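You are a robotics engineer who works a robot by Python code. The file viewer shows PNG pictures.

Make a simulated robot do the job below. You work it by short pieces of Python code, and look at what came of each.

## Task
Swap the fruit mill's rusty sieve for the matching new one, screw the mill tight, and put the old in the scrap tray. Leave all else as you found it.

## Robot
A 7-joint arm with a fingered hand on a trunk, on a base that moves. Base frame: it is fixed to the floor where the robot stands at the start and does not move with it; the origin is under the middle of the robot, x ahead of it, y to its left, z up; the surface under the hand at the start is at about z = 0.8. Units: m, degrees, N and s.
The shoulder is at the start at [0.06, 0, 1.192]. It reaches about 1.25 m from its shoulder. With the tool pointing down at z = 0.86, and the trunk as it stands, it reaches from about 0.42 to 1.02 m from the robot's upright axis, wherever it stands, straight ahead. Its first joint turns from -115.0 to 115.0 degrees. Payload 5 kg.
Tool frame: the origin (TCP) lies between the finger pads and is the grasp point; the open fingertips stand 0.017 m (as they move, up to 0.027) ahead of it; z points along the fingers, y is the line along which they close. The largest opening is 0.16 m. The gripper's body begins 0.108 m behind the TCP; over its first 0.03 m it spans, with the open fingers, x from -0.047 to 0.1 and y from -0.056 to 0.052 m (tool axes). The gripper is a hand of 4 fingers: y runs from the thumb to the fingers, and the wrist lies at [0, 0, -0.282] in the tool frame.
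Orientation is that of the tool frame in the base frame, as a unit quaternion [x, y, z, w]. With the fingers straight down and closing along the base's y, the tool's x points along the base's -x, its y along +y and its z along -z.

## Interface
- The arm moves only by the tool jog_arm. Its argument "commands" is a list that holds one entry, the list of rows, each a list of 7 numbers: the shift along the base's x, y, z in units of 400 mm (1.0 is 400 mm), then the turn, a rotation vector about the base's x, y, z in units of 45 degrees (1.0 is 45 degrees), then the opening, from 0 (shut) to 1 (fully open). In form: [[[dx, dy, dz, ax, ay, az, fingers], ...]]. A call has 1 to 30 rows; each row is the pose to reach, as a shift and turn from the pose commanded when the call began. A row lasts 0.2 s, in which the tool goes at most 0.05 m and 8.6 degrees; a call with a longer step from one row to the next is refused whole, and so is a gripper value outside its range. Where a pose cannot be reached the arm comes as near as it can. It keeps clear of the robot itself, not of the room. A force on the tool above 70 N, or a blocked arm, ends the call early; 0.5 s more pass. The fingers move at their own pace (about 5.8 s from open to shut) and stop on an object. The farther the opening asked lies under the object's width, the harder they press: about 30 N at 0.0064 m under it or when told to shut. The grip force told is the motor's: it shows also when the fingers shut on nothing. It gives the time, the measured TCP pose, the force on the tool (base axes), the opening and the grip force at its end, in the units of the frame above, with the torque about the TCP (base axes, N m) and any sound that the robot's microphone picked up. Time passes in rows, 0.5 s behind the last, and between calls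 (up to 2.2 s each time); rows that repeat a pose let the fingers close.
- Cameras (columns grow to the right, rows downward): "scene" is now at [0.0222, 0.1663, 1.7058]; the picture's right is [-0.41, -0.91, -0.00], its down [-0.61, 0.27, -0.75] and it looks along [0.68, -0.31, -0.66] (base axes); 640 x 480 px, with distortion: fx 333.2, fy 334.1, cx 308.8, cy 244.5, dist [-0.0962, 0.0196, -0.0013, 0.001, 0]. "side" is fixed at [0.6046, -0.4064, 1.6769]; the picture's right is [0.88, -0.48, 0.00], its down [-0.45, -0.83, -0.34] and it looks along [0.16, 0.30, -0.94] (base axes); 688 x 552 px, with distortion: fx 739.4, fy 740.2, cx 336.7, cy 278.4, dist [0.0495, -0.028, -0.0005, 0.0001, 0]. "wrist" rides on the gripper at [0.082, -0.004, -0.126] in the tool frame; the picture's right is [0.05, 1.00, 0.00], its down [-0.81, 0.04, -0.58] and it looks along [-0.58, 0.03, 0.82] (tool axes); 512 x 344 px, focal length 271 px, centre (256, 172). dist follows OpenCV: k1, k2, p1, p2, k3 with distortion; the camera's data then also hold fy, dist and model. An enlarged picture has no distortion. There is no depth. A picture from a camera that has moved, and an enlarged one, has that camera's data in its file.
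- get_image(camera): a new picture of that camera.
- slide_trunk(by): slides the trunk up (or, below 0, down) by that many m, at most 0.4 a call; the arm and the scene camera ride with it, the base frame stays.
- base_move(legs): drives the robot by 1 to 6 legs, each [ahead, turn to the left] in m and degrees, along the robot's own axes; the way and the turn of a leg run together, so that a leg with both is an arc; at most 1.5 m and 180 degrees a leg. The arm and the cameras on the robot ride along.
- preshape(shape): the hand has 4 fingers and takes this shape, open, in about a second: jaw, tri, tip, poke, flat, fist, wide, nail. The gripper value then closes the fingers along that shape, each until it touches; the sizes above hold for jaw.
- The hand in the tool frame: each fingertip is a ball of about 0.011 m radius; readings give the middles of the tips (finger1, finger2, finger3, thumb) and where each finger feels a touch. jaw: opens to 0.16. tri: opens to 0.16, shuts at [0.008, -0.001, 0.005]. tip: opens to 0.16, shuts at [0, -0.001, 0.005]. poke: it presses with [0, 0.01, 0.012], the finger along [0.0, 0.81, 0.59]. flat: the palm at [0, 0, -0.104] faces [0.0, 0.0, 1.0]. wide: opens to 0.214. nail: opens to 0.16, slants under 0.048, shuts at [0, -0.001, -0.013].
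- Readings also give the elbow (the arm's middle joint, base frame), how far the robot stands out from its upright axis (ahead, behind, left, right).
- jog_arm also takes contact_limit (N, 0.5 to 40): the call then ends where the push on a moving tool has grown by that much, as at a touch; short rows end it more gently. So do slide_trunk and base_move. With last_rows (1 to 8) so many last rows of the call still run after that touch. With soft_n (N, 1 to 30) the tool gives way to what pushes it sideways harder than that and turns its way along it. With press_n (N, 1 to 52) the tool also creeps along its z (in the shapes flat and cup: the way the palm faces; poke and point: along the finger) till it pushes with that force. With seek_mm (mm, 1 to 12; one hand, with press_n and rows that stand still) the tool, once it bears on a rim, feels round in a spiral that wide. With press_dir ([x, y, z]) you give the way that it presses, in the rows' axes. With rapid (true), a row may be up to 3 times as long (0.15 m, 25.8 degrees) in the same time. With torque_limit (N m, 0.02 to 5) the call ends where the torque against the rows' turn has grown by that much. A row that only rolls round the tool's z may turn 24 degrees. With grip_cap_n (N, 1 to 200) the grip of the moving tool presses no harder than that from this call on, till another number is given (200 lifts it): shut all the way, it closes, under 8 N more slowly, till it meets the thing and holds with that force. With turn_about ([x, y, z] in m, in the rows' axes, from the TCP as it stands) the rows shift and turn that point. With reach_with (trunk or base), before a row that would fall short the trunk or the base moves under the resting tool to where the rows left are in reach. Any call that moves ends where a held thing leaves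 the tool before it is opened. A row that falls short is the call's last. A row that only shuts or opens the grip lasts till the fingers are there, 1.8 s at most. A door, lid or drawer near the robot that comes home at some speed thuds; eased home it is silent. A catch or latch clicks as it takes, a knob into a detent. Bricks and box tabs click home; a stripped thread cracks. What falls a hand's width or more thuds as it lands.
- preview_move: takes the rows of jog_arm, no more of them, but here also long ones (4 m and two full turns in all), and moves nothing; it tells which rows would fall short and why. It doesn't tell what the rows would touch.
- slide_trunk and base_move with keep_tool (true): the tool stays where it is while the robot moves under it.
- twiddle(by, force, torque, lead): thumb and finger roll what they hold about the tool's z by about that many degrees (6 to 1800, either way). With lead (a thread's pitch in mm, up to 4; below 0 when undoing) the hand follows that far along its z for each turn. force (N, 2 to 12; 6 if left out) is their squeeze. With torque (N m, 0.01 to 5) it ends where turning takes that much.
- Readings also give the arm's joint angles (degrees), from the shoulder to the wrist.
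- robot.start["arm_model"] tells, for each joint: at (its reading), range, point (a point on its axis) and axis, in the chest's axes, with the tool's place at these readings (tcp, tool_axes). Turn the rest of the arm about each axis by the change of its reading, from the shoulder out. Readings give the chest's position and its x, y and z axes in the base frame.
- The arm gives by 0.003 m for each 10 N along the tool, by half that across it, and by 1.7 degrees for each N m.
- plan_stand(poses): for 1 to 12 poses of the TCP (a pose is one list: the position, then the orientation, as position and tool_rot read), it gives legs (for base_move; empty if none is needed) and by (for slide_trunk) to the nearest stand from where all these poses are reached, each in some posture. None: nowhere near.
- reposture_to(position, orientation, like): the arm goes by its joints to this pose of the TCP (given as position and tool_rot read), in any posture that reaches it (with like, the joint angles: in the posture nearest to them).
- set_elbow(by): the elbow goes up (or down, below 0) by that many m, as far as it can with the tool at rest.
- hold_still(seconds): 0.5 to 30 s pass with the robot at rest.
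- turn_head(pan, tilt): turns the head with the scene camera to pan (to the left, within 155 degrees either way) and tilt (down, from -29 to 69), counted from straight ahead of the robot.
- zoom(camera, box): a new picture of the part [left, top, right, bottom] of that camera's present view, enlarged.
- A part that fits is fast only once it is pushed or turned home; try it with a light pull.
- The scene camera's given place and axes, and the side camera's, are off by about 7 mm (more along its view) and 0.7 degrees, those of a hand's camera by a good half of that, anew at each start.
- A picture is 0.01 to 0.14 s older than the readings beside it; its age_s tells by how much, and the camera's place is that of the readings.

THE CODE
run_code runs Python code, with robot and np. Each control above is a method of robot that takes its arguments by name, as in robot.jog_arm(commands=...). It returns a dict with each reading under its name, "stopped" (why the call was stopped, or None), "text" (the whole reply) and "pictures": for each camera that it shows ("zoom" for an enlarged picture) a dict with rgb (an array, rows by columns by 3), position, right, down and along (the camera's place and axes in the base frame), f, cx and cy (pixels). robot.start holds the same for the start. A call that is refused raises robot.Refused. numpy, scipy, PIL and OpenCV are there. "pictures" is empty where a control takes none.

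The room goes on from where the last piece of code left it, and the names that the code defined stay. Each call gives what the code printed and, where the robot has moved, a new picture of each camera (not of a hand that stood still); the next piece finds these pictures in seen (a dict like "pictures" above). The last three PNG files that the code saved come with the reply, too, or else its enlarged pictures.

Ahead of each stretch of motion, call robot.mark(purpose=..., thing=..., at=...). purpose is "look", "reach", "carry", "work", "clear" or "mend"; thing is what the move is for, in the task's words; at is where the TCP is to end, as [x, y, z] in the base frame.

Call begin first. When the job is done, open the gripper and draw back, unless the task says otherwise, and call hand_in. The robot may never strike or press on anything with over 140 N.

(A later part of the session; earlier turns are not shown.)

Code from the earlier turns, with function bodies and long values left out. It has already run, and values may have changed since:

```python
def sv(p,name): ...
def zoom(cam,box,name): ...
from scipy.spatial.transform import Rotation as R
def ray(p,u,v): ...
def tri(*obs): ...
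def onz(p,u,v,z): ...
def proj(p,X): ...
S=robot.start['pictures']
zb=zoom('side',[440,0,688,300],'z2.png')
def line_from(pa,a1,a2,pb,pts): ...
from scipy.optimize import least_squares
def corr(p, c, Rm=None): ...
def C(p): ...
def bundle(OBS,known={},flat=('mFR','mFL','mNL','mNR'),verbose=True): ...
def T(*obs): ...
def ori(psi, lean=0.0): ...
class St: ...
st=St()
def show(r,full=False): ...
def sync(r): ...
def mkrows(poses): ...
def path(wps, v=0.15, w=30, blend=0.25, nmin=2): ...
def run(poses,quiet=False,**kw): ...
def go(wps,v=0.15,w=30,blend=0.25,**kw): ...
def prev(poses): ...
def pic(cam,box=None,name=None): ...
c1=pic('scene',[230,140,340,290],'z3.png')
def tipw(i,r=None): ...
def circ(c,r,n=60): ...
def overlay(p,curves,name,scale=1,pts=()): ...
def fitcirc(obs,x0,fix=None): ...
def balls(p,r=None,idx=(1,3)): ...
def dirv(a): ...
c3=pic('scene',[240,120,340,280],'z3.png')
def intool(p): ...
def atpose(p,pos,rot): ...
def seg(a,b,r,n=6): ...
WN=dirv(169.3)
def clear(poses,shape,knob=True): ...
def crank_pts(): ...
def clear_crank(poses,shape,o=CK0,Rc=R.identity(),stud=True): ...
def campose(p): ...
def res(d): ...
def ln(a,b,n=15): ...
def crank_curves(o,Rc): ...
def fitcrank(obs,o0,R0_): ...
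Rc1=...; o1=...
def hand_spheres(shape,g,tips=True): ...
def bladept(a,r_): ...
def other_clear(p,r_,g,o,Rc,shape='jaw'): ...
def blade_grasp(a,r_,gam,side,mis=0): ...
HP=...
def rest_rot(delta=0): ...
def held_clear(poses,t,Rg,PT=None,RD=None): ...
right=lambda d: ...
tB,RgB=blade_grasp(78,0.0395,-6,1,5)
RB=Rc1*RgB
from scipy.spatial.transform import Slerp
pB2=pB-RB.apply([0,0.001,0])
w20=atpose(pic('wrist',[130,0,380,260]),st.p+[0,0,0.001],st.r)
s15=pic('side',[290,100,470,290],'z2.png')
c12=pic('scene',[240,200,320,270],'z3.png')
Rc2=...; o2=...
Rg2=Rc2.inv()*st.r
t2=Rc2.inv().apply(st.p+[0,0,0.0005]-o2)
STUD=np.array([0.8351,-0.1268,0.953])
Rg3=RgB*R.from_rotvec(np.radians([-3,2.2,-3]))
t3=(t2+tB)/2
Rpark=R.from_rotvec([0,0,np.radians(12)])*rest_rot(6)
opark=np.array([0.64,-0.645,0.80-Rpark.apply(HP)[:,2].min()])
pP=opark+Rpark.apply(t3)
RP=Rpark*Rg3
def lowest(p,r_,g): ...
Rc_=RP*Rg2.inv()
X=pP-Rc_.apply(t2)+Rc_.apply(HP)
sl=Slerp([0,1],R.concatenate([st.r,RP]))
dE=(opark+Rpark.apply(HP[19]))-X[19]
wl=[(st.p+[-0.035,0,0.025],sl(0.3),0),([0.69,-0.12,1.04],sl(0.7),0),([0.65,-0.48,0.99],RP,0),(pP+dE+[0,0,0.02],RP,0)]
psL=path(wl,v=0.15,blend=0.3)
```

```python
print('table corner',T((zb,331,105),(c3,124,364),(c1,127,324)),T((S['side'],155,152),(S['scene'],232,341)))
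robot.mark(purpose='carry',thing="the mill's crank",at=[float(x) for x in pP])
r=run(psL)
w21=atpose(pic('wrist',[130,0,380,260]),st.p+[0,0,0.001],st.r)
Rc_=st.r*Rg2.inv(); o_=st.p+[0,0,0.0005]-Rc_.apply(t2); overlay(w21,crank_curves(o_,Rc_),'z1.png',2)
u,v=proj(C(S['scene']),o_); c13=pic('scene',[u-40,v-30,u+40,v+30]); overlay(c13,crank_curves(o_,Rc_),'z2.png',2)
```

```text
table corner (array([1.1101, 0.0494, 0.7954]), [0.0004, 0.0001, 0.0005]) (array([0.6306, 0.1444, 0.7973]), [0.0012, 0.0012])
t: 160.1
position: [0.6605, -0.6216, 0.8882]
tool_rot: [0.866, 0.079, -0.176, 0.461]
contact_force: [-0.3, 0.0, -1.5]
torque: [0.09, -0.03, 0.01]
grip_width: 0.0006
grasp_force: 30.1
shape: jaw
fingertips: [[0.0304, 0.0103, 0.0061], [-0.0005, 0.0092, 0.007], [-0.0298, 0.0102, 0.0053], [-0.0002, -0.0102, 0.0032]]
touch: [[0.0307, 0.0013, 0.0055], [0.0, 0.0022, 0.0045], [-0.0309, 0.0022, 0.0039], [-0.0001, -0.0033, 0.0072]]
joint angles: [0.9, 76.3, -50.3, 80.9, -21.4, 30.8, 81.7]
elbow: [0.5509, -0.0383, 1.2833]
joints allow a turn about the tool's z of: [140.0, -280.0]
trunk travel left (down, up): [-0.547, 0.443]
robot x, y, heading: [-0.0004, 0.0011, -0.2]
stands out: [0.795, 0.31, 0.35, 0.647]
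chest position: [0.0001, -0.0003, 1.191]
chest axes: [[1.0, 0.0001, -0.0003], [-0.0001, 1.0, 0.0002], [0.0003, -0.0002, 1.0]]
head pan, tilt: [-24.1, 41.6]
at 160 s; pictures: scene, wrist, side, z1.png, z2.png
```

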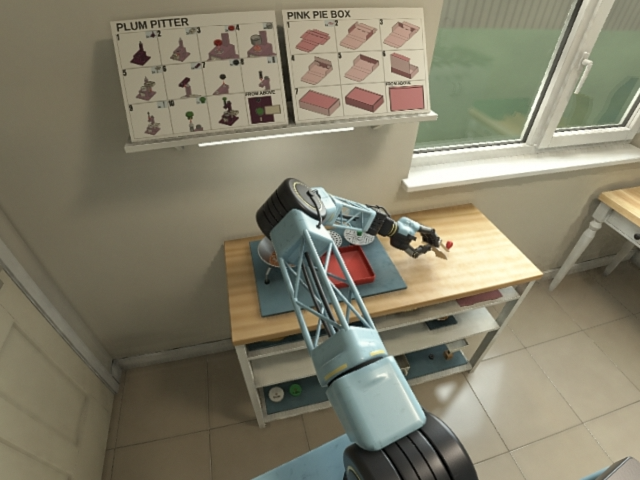

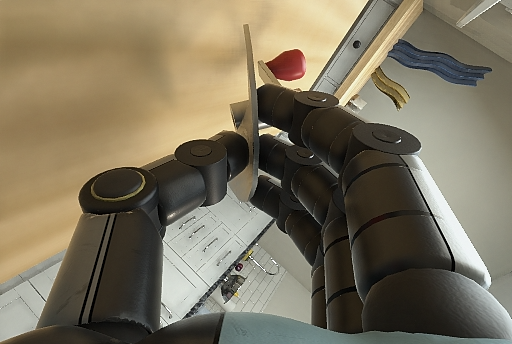

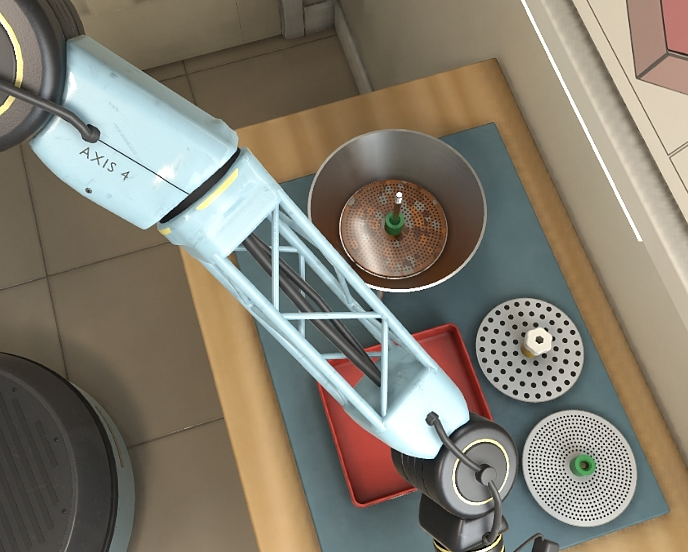

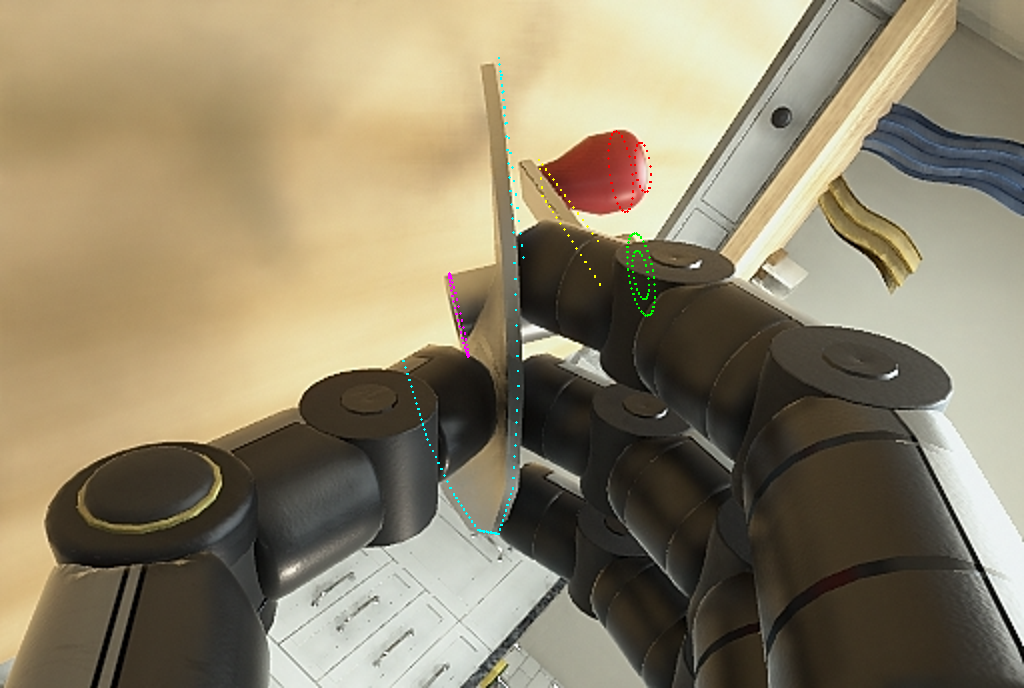

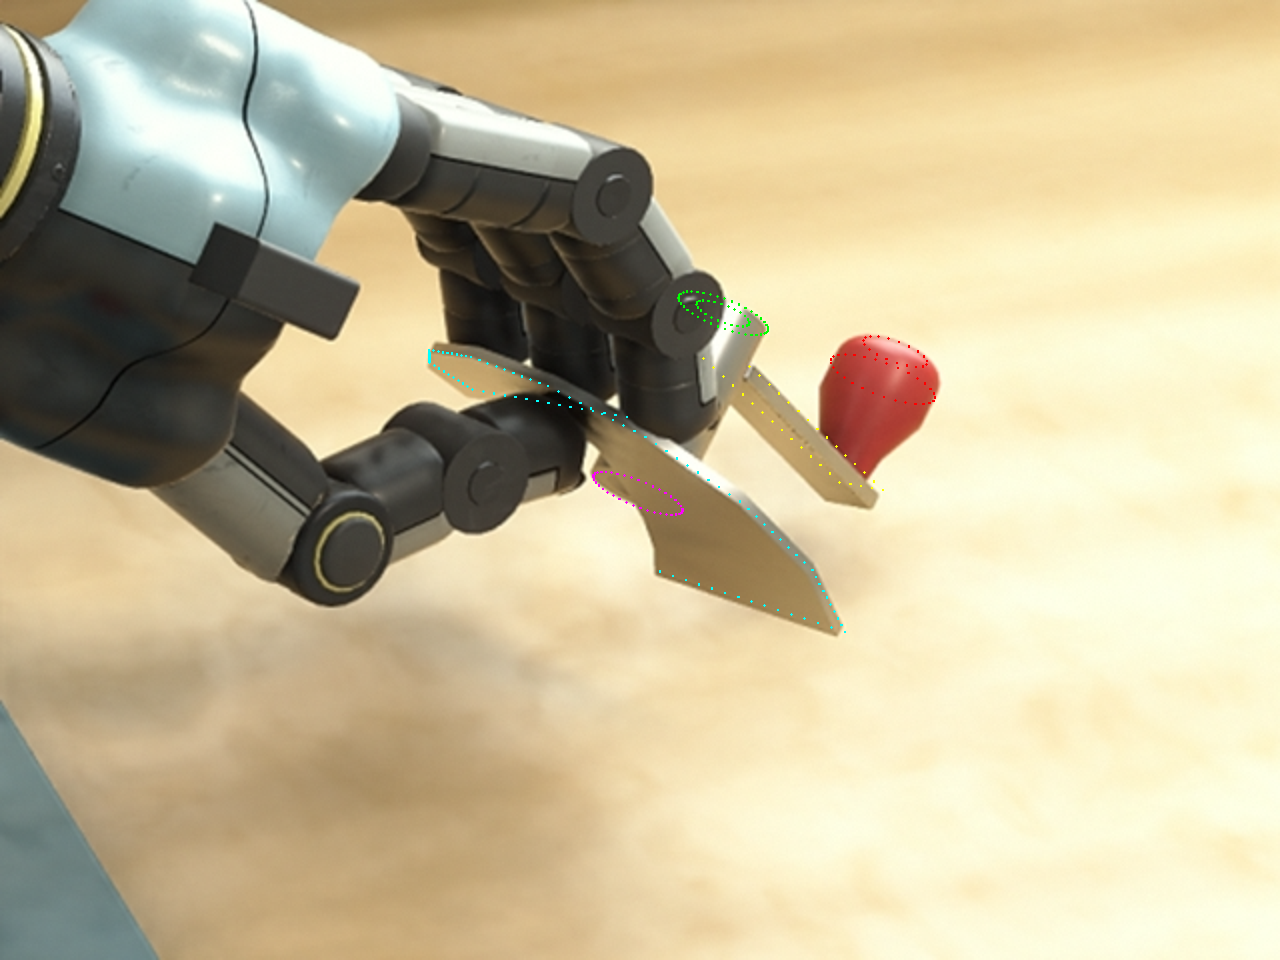

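```python
r=go([(pP+dE-[0,0,0.002],RP,0),(pP-[0,0,0.004],RP,0)],v=0.024,contact_limit=6)
w22=atpose(pic('wrist',[130,0,380,260]),np.array(r['position']),st.r)
Rc_=st.r*Rg3.inv(); o_=np.array(r['position'])-Rc_.apply(t3); overlay(w22,crank_curves(o_,Rc_),'z1.png',2)
u,v=proj(C(S['scene']),o_); c14=pic('scene',[u-40,v-30,u+40,v+30]); overlay(c14,crank_curves(o_,Rc_),'z2.png',2)
```

```text
t: 163.5
position: [0.6494, -0.6071, 0.84]
tool_rot: [0.867, 0.079, -0.174, 0.461]
contact_force: [1.3, 0.1, 3.5]
torque: [-0.15, -0.31, 0.05]
grip_width: 0.0
grasp_force: 30.2
shape: jaw
fingertips: [[0.0298, 0.0109, 0.0062], [-0.0002, 0.0089, 0.0066], [-0.0297, 0.0077, 0.0051], [0.0003, -0.0121, 0.0045]]
touch: [[0.0318, 0.0039, 0.0092], [0.0005, 0.001, 0.0071], [-0.029, -0.0007, 0.0029], [-0.0006, -0.0031, 0.0045]]
joint angles: [-0.1, 79.9, -49.7, 81.9, -21.8, 28.6, 86.1]
elbow: [0.555, -0.0311, 1.2508]
joints allow a turn about the tool's z of: [140.0, -280.0]
trunk travel left (down, up): [-0.547, 0.443]
robot x, y, heading: [-0.0004, 0.0011, -0.2]
stands out: [0.784, 0.31, 0.35, 0.634]
chest position: [-0.0002, -0.0, 1.1913]
chest axes: [[1.0, 0.0, 0.0], [0.0, 1.0, -0.0001], [0.0, 0.0001, 1.0]]
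head pan, tilt: [-24.1, 41.6]
at 164 s; pictures: scene, wrist, side, z1.png, z2.png
```

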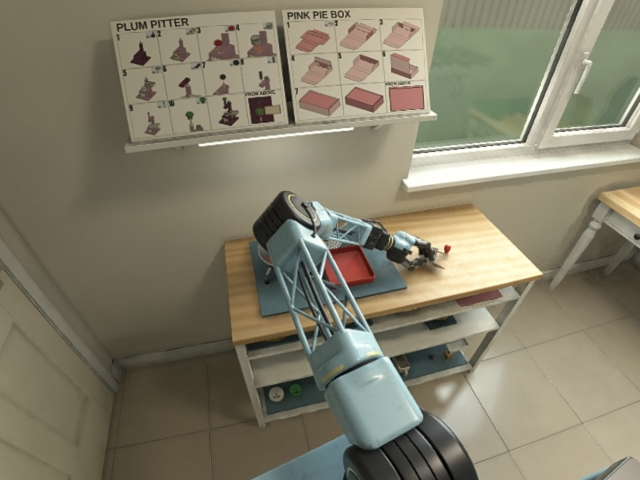

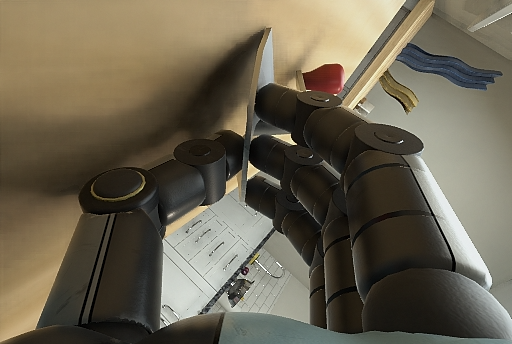

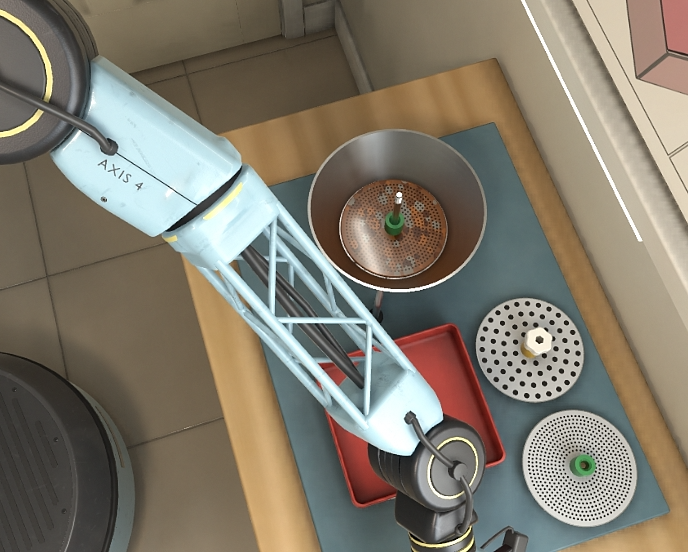

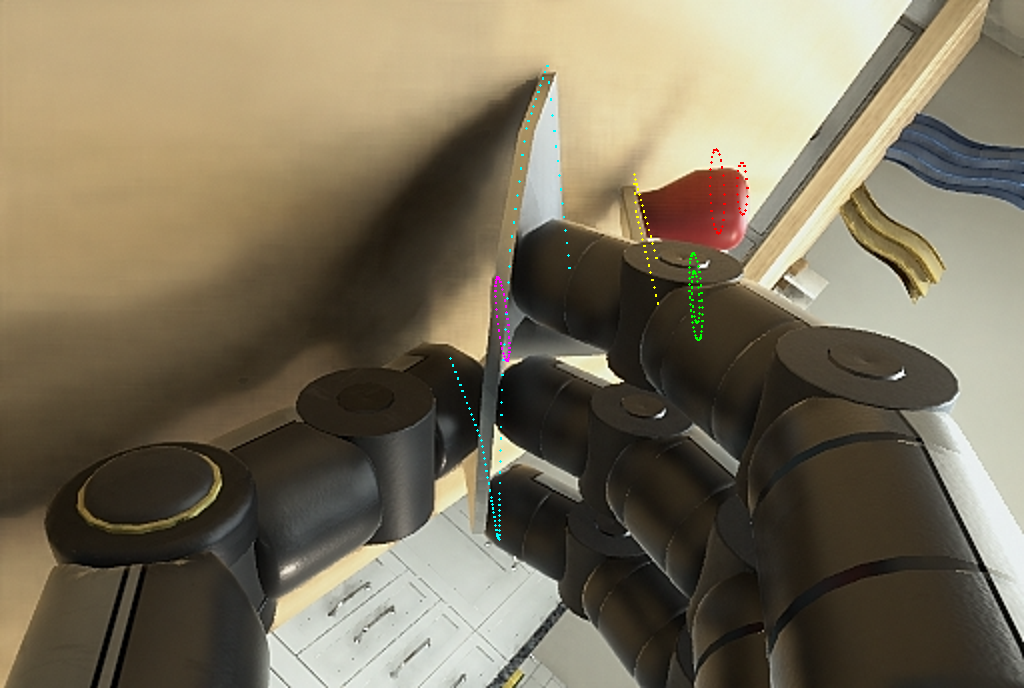

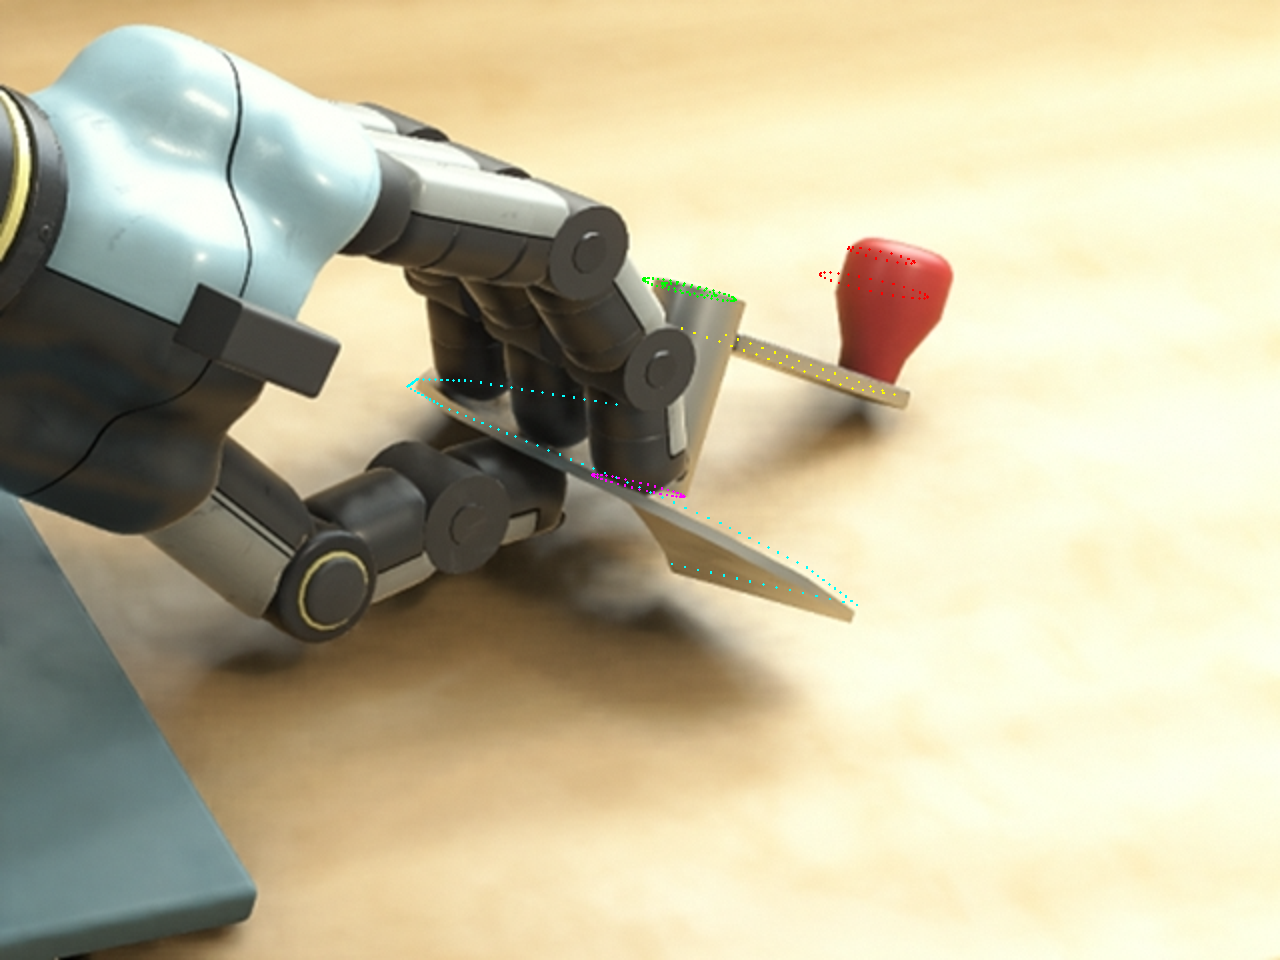

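```python
zP=RP.apply([0,0,1]); pa=st.p.copy()
robot.mark(purpose='clear',thing="the mill's crank",at=[float(x) for x in pa-zP*0.055])
r=run([(st.p,st.r,0.013)],quiet=True); show(r)
r=go([(pa-zP*0.03-[0,0,0.004],RP,0.02),(pa-zP*0.055,RP,0.028)],v=0.04,quiet=True); show(r)
w23=atpose(pic('wrist',[170,0,370,170]),st.p+[0,0,0.001],st.r); sv(w23,'z1.png')
c15=pic('scene',[u-25,v-22,u+35,v+23],'z2.png')
```

```text
{'t': 165.8, 'position': [0.6497, -0.6072, 0.8402], 'tool_rot': [0.866, 0.077, -0.171, 0.463], 'contact_force': [-0.6, 0.6, -0.1], 'torque': [-0.03, 0.02, -0.03], 'grip_width': 0.0137, 'grasp_force': 0.0, 'fingertips': [[0.0302, 0.0174, 0.0061], [0.0001, 0.0169, 0.0059], [-0.0301, 0.0161, 0.0063], [-0.0005, -0.0198, 0.004]], 'joint angles': [-0.3, 80.0, -50.0, 82.1, -21.7, 28.3, 86.5], 'elbow': [0.5582, -0.0306, 1.2513], 'stopped': None}
{'t': 168.2, 'position': [0.6638, -0.5625, 0.8661], 'tool_rot': [0.866, 0.08, -0.175, 0.461], 'contact_force': [0.9, -0.9, 0.6], 'torque': [0.01, 0.04, 0.0], 'grip_width': 0.0267, 'grasp_force': 0.1, 'fingertips': [[0.03, 0.0239, 0.0057], [-0.0005, 0.0246, 0.0059], [-0.0298, 0.0238, 0.0054], [0.0002, -0.0258, 0.004]], 'joint angles': [-4.5, 77.0, -49.9, 85.0, -21.2, 30.9, 85.8], 'elbow': [0.5532, 0.0076, 1.2781], 'stopped': None}
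at 168 s; pictures: scene, wrist, side, z1.png, z2.png
```

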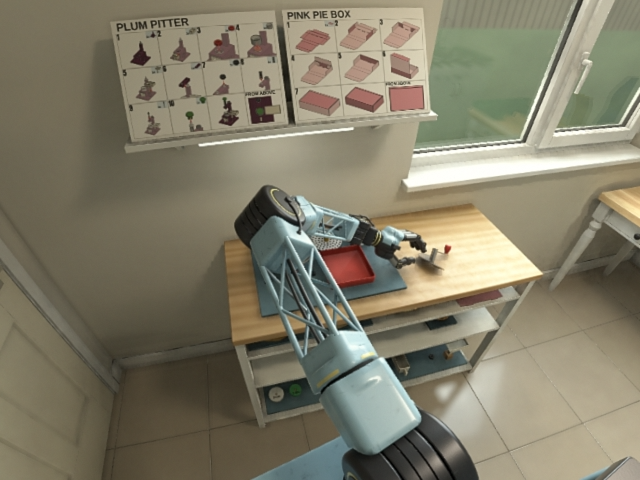

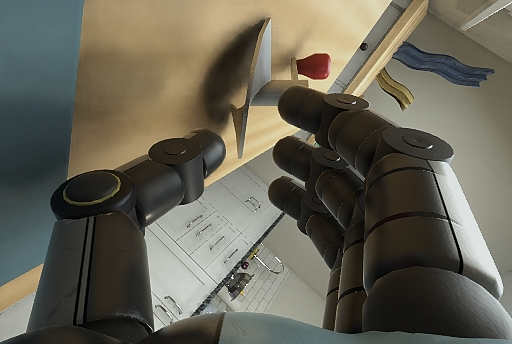

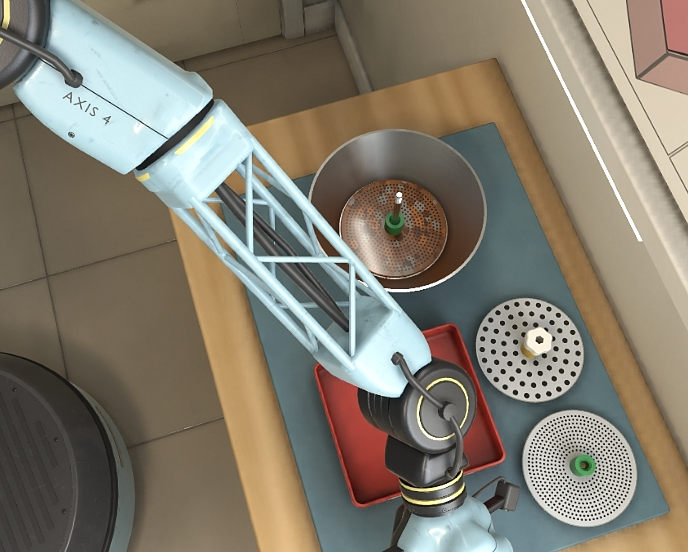

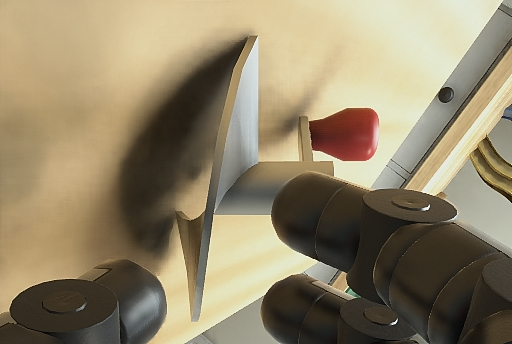

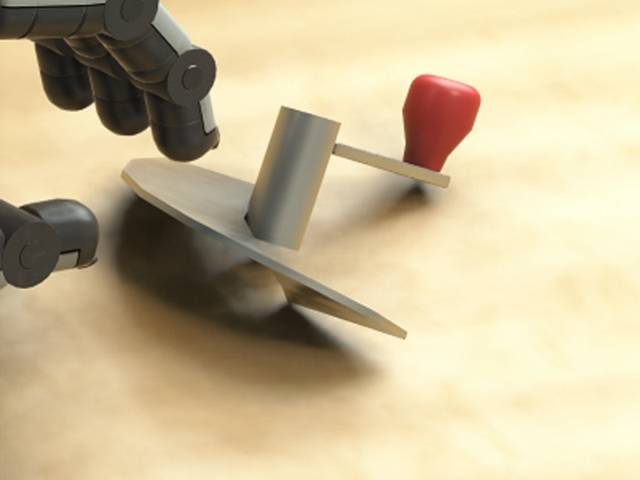

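```python
def tow(d): return R.from_rotvec(np.cross([0,0,1],WN)*np.radians(d))   # wrist toward the robot
PJ=np.array([0,0.001,0.005])
RS=ori(-30); HUB=np.array([0.8354,-0.1272,0.8653])
gs=HUB+[0,0,0.014]-RS.apply(PJ)
sl=Slerp([0,1],R.concatenate([st.r,RS]))
wps=[([0.68,-0.49,0.95],sl(0.25),0.04),([0.765,-0.25,0.98],sl(0.9),0.05),(gs+0.03*dirv(-120)+[0,0,0.08],RS,0.05),(gs+[0,0,0.04],RS,0.044),(gs+[0,0,0.002],RS,0.036)]
ps=path(wps,v=0.14,w=36); c=clear(ps,'jaw',False); print(len(ps),c,[float(other_clear(p,r_,g,opark,Rpark)[1]) for p,r_,g in ps[-12:]],min(clear_crank(ps,'jaw',opark,Rpark,False)))
assert min(c[k][0] for k in('shelf','wall','bowl','tray'))>0.012
robot.mark(purpose='reach',thing="the rusty sieve",at=[float(x) for x in gs])
r=run(ps)
w24=atpose(pic('wrist',[150,60,350,230]),st.p+[0,0,0.001],st.r)
def sieve_curves(o,Rs=R.identity()): return [o+Rs.apply(c) for c in (circ([0,0,0.022],0.011,40),circ([0,0,0],0.011,40),circ([0,0,0],0.063,120))]
overlay(w24,sieve_curves(HUB)+[circ(STUD,0.003,16)],'z1.png',2)
c16=pic('scene',[258,218,318,270]); overlay(c16,balls(c16,idx=(0,1,2,3)),'z2.png',2)
```

```text
23 {'shelf': (0.032, 17), 'wall': (0.158, 20), 'bowl': (0.017, 22), 'tray': (0.047, 0), 'mat': (0.023, 0)} [0.135, 0.132, 0.124, 0.096, 0.069, 0.044, 0.025, 0.02, 0.018, 0.015, 0.014, 0.014] 0.034
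t: 173.3
position: [0.835, -0.1254, 0.8869]
tool_rot: [0.868, 0.497, 0.0, 0.0]
contact_force: [-0.3, 0.5, 0.3]
torque: [-0.03, 0.0, -0.01]
grip_width: 0.0365
grasp_force: 0.1
shape: jaw
fingertips: [[0.0298, 0.0282, 0.0064], [0.0006, 0.028, 0.0062], [-0.0297, 0.0284, 0.0056], [0.0007, -0.03, 0.0034]]
joint angles: [12.4, 53.0, 5.1, 81.3, -5.7, 46.0, 24.9]
elbow: [0.4746, -0.0864, 1.4568]
joints allow a turn about the tool's z of: [190.0, -230.0]
trunk travel left (down, up): [-0.547, 0.443]
robot x, y, heading: [-0.0004, 0.0011, -0.2]
stands out: [0.922, 0.31, 0.35, 0.35]
chest position: [-0.0001, -0.0, 1.1909]
chest axes: [[1.0, 0.0, -0.0001], [0.0, 1.0, -0.0001], [0.0001, 0.0001, 1.0]]
head pan, tilt: [-24.1, 41.6]
at 173 s; pictures: scene, wrist, side, z1.png, z2.png
```

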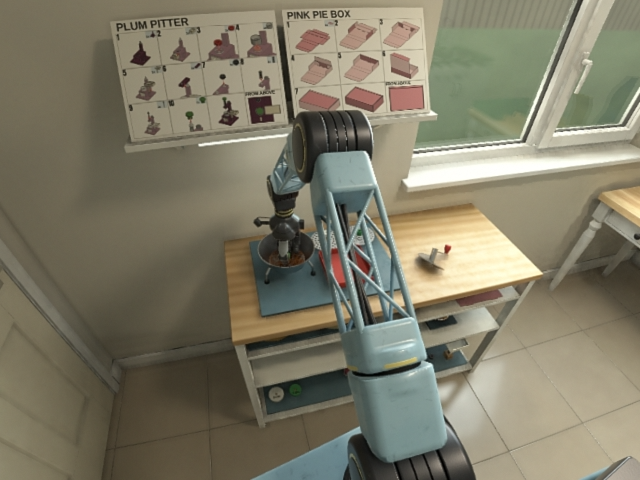

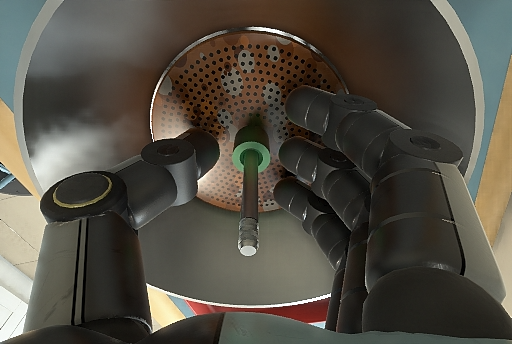

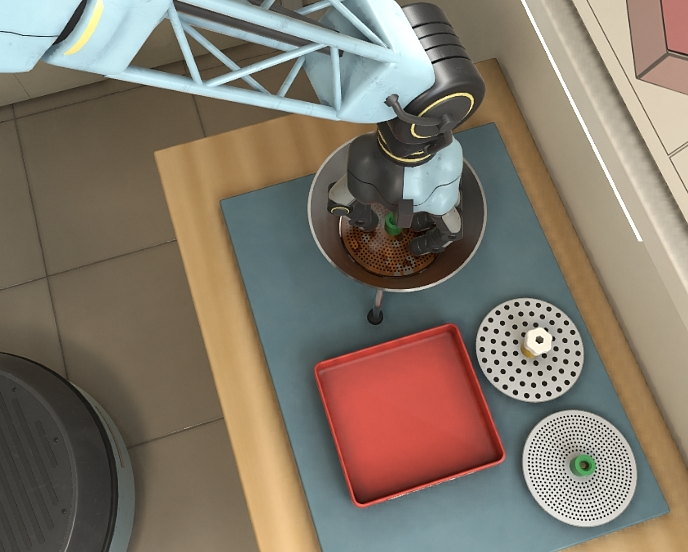

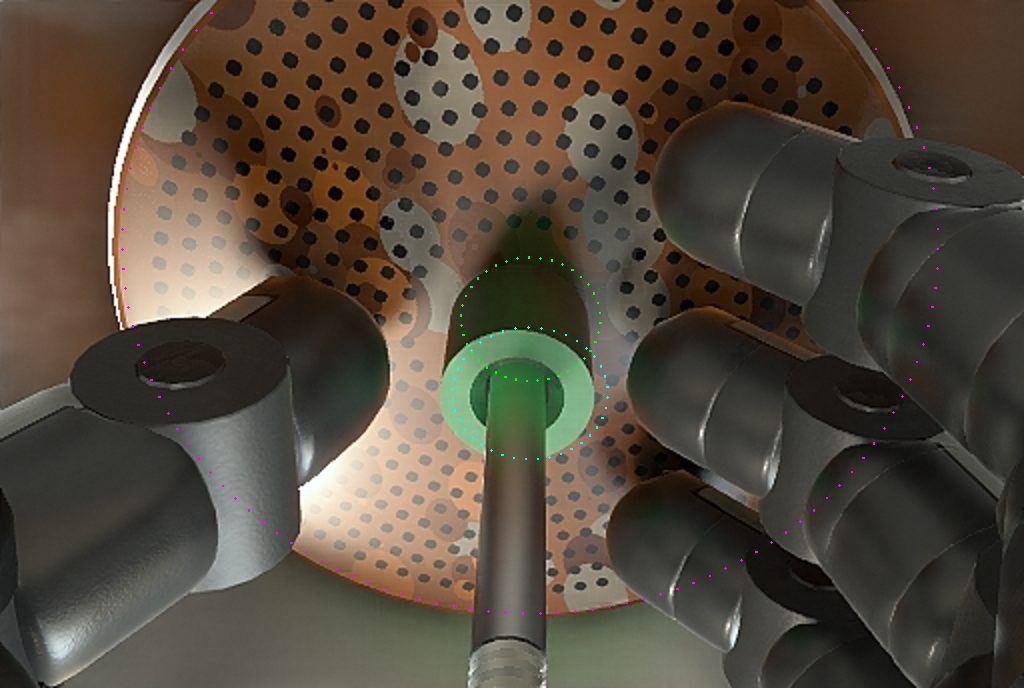

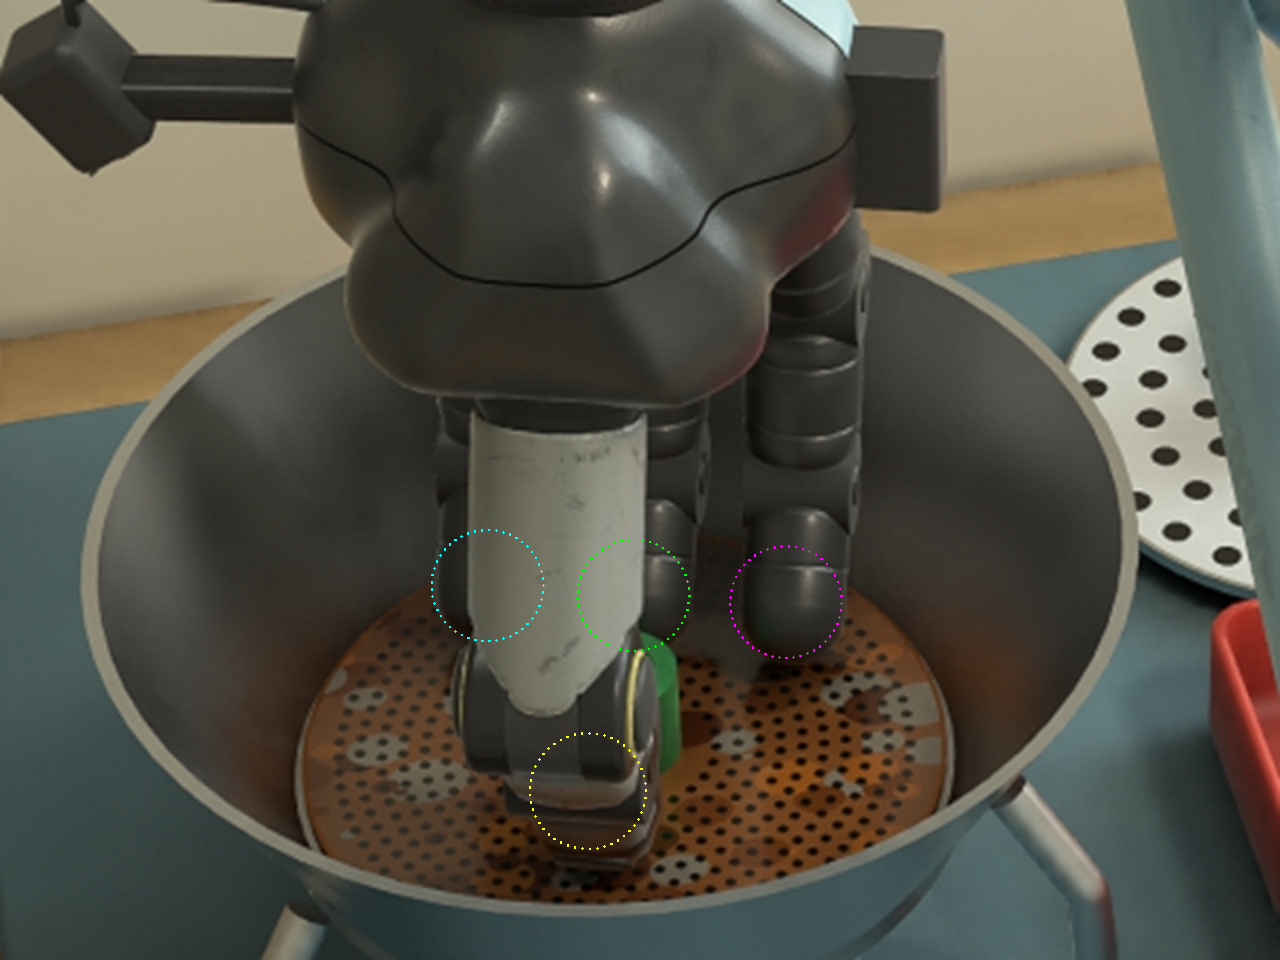

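```python
gs2=gs-dirv(-30)*0.0012-[0,0,0.0007]
r=run([(gs2,RS,0.028),(gs2,RS,0),(gs2,RS,0)],grip_cap_n=10)
w25=pic('wrist',[150,20,350,220],'z1.png')
assert r['grasp_force']>6 and r['grip_width']>0.012
robot.mark(purpose='carry',thing="the rusty sieve",at=[0.743,-0.322,0.845])
r=go([(gs2+[0,0,0.055],RS,0)],v=0.06)
w26=pic('wrist',[150,20,350,220],'z2.png'); c17=pic('scene',[258,218,318,270],'z3.png')
```

```text
t: 176.2
position: [0.8343, -0.1246, 0.8855]
tool_rot: [0.868, 0.497, 0.0, 0.001]
contact_force: [-2.0, 0.7, 3.2]
mean force: [-1.21, 0.42, 2.89]
torque: [-0.07, -0.05, -0.02]
grip_width: 0.0118
grasp_force: 9.8
shape: jaw
fingertips: [[0.0299, 0.0052, 0.0053], [0.0001, 0.0226, 0.0058], [-0.0299, 0.0056, 0.0054], [0.0001, -0.0183, 0.0018]]
touch: [-, [-0.0014, 0.0171, 0.0128], -, [-0.0018, -0.0081, 0.0027]]
joint angles: [12.3, 53.0, 5.0, 81.6, -5.7, 45.5, 25.0]
elbow: [0.4763, -0.086, 1.4593]
joints allow a turn about the tool's z of: [190.0, -230.0]
trunk travel left (down, up): [-0.547, 0.443]
robot x, y, heading: [-0.0004, 0.0011, -0.2]
stands out: [0.909, 0.31, 0.35, 0.35]
chest position: [-0.0003, -0.0, 1.1909]
chest axes: [[1.0, 0.0, 0.0001], [0.0, 1.0, -0.0001], [-0.0001, 0.0001, 1.0]]
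head pan, tilt: [-24.1, 41.6]
Traceback (most recent call last):
  File "code48", line 5, in <module>
    assert r['grasp_force']>6 and r['grip_width']>0.012
           ^^^^^^^^^^^^^^^^^^^^^^^^^^^^^^^^^^^^^^^^^^^^
AssertionError
at 176 s; pictures: scene, wrist, side, z1.png
```

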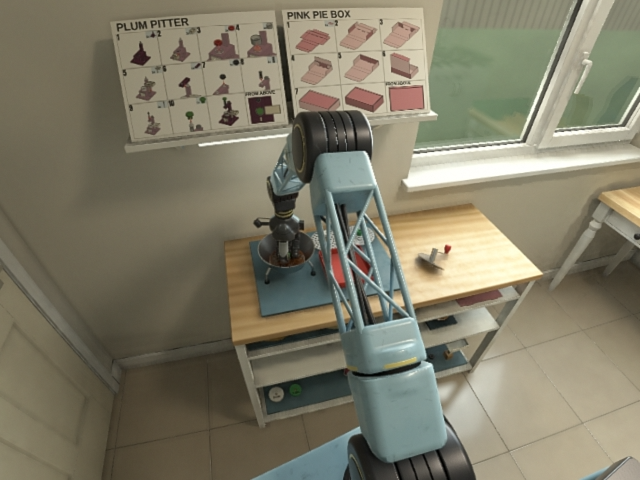

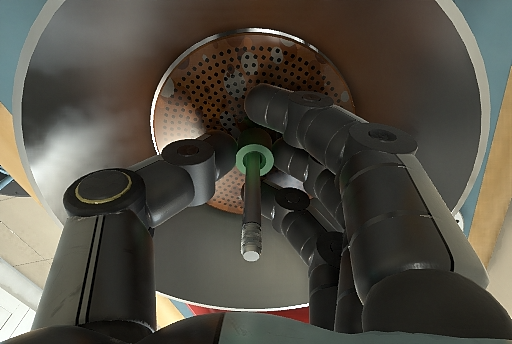

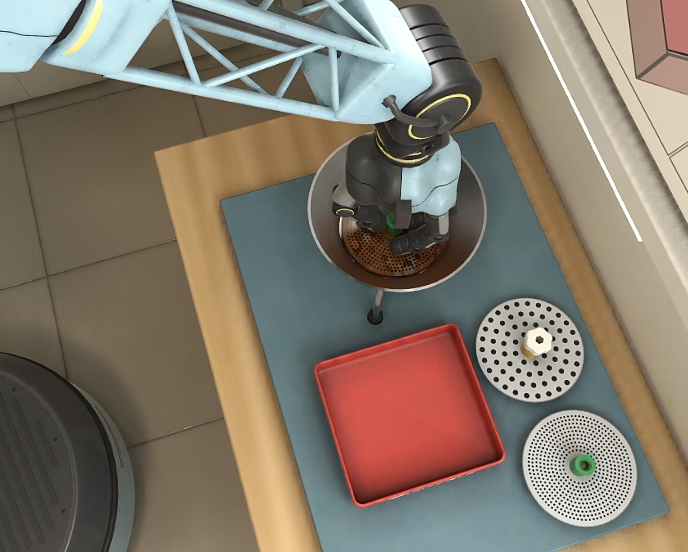

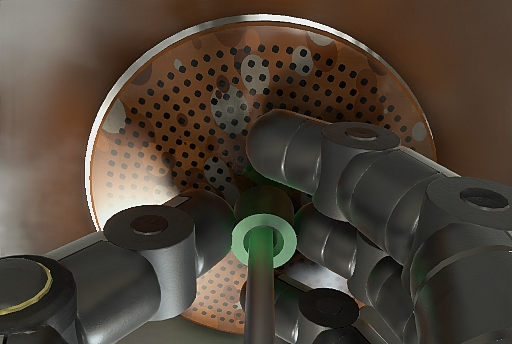

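```python
robot.mark(purpose='carry',thing="the rusty sieve",at=[0.743,-0.322,0.845])
gs3=gs2-dirv(-30)*0.001
r=go([(gs3+[0,0,0.06],RS,0)],v=0.06)
w26=atpose(pic('wrist',[130,15,370,280]),st.p+[0,0,0.001],st.r); sv(w26,'z2.png'); c17=pic('scene',[258,218,318,270],'z3.png'); s17=pic('side',[325,140,475,290],'z1.png')
```

```text
t: 178.1
position: [0.8333, -0.1243, 0.9426]
tool_rot: [0.868, 0.497, 0.001, -0.001]
contact_force: [-2.0, 2.6, -1.6]
torque: [0.0, 0.04, 0.01]
grip_width: 0.006
grasp_force: 10.2
shape: jaw
fingertips: [[0.0294, 0.003, 0.0049], [-0.0004, 0.0228, 0.0074], [-0.0301, 0.0032, 0.0047], [0.0003, -0.0171, 0.0038]]
touch: [-, [-0.0003, 0.0146, 0.0069], -, [-0.0014, -0.0072, 0.004]]
joint angles: [12.5, 48.8, 5.2, 81.5, -5.0, 49.9, 24.5]
elbow: [0.4546, -0.0831, 1.4887]
joints allow a turn about the tool's z of: [180.0, -230.0]
trunk travel left (down, up): [-0.547, 0.443]
robot x, y, heading: [-0.0004, 0.0011, -0.2]
stands out: [0.906, 0.31, 0.35, 0.35]
chest position: [-0.0001, -0.0, 1.1909]
chest axes: [[1.0, 0.0001, -0.0001], [-0.0001, 1.0, -0.0001], [0.0001, 0.0001, 1.0]]
head pan, tilt: [-24.1, 41.6]
at 178 s; pictures: scene, wrist, side, z2.png, z3.png, z1.png
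```

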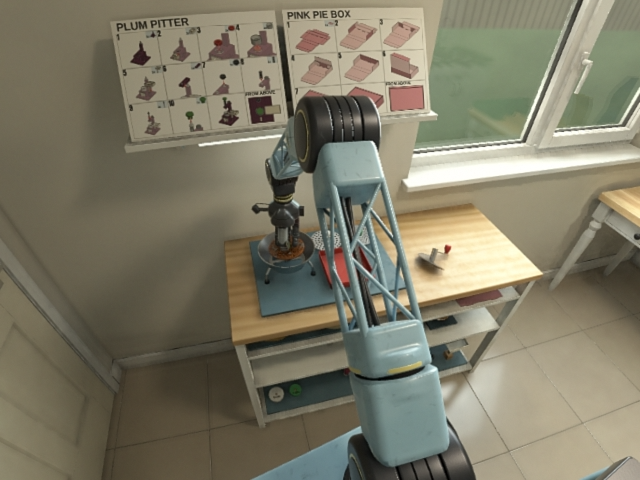

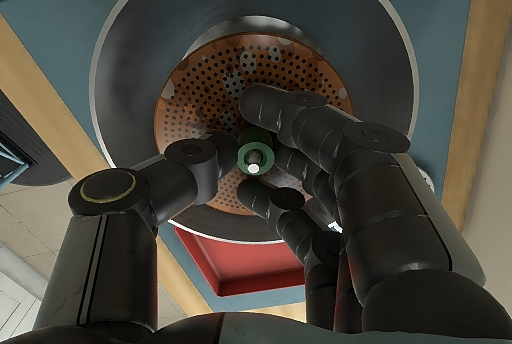

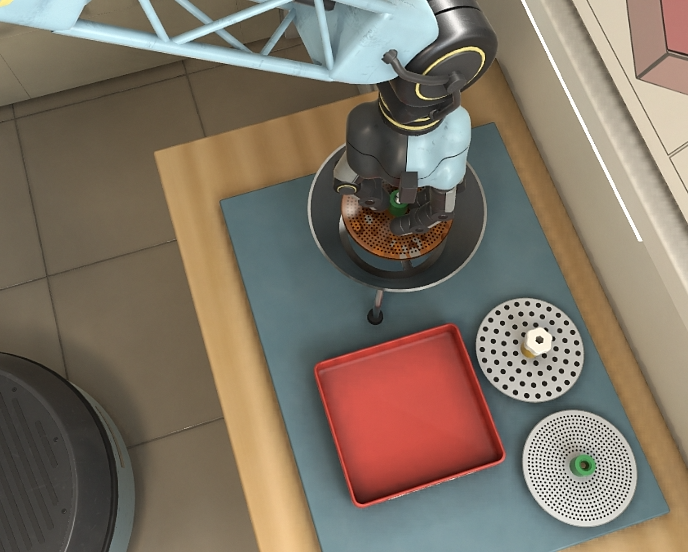

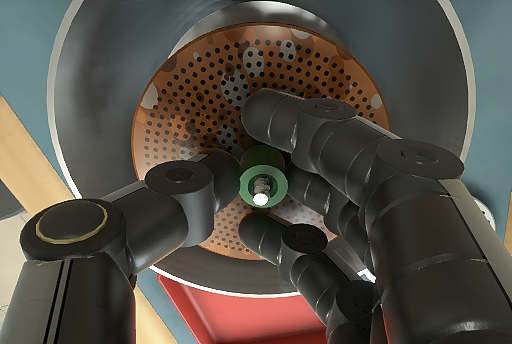

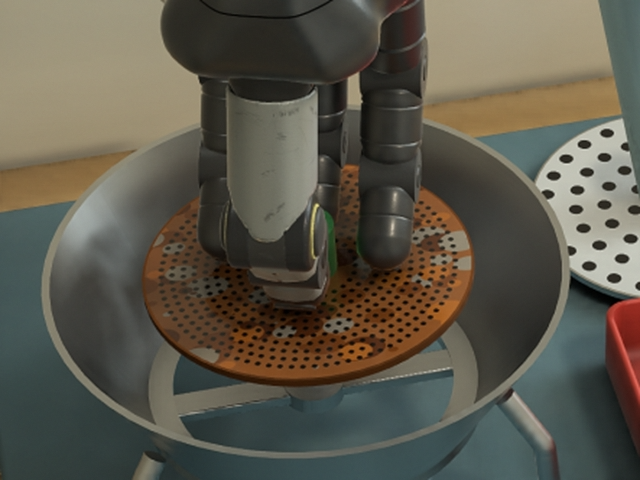

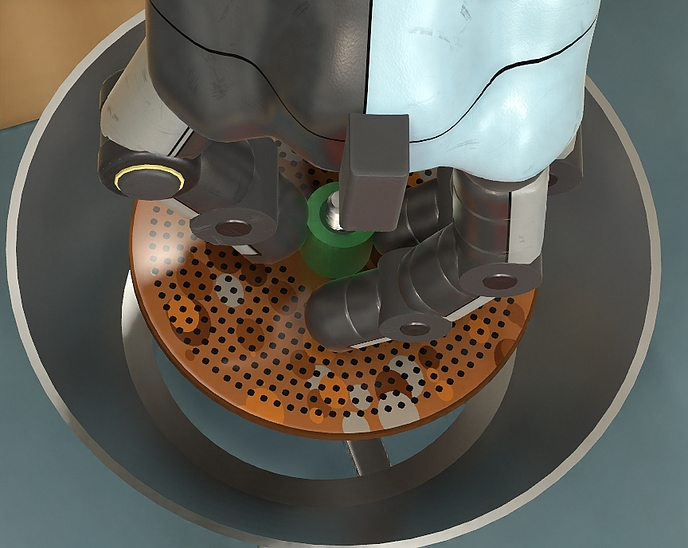

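```python
def fitsieve(edges,pts,o0):
    def res(v):
        Rs=R.from_rotvec([v[3],v[4],0]); n=Rs.apply([0,0,1]); out=[]
        for p,dz,l in edges:
            for u,w in l:
                o,d=ray(C(p),u,w); c=v[:3]+n*dz; X=o+d*((c-o)@n)/(d@n); out.append((np.linalg.norm(X-c)-0.063)*1000)
        for p,dz,u,w in pts:
            o,d=ray(C(p),u,w); e=v[:3]+n*dz-o; out+=list((e-d*(e@d))*2000)
        return out
    s=least_squares(res,np.r_[o0,0,0],x_scale=[1e-3]*3+[.02]*2); print('sieve',s.x[:3].round(4),'rot',np.degrees(s.x[3:]).round(1),'res',s.fun.round(1))
    return s.x[:3],R.from_rotvec([*s.x[3:],0])
os_,Rs_=fitsieve([(w26,0,[(132,155),(392,140),(262,24),(240,260)]),(c17,0,[(144,280),(475,268),(310,379),(350,165)]),(s17,0,[(131,240),(345,433),(535,300)])],[(w26,0.022,263,186)],HUB+[0,0,0.06])
print(RS.inv().apply(os_-st.p))
p3=st.p-dirv(-30)*0.0012
R5=tow(4)*RS; pv=np.array([0,0,0.03])
wps=[(p3+[0,0,0.022],RS,0),(p3+[0,0,0.047]-pv+tow(4).apply(pv),R5,0)]
ps=path(wps,v=0.05,w=10); c=clear(ps,'jaw',False); print(c); assert c['shelf'][0]>0.014
r=run(ps)
w27=atpose(pic('wrist',[130,15,370,280]),st.p+[0,0,0.001],st.r); sv(w27,'z2.png'); c18=pic('scene',[258,212,318,264],'z3.png'); s18=pic('side',[325,130,475,280],'z1.png')
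```

```text
sieve [ 0.8334 -0.1278  0.9229] rot [-2.4  3. ] res [ 0.4  0.1 -0.9 -0.2  0.2 -0.2 -0.3 -0.6 -2.1 -0.7  1.4  1.3 -0.7  0. ]
[-0.00152872  0.00174398  0.02071297]
{'shelf': (0.019, 7), 'wall': (0.163, 1), 'bowl': (0.053, 0), 'tray': (0.121, 0), 'mat': (0.118, 0)}
t: 180.0
position: [0.8291, -0.1239, 0.9906]
tool_rot: [0.867, 0.498, 0.026, 0.022]
contact_force: [0.0, -0.3, -0.8]
torque: [-0.01, -0.01, 0.03]
grip_width: 0.0046
grasp_force: 9.7
shape: jaw
fingertips: [[0.0294, 0.003, 0.0049], [-0.0001, 0.0239, 0.0074], [-0.0295, 0.0014, 0.0049], [0.0008, -0.0157, 0.0041]]
touch: [-, [-0.0002, 0.0156, 0.0069], -, [-0.0007, -0.007, 0.0052]]
joint angles: [12.4, 43.4, 5.0, 85.3, -5.0, 47.6, 24.7]
elbow: [0.4268, -0.0772, 1.526]
joints allow a turn about the tool's z of: [190.0, -230.0]
trunk travel left (down, up): [-0.547, 0.443]
robot x, y, heading: [-0.0004, 0.0011, -0.2]
stands out: [0.899, 0.31, 0.35, 0.35]
chest position: [-0.0002, -0.0001, 1.1909]
chest axes: [[1.0, 0.0, 0.0], [0.0, 1.0, 0.0], [0.0, 0.0, 1.0]]
head pan, tilt: [-24.1, 41.6]
at 180 s; pictures: scene, wrist, side, z2.png, z3.png, z1.png
```

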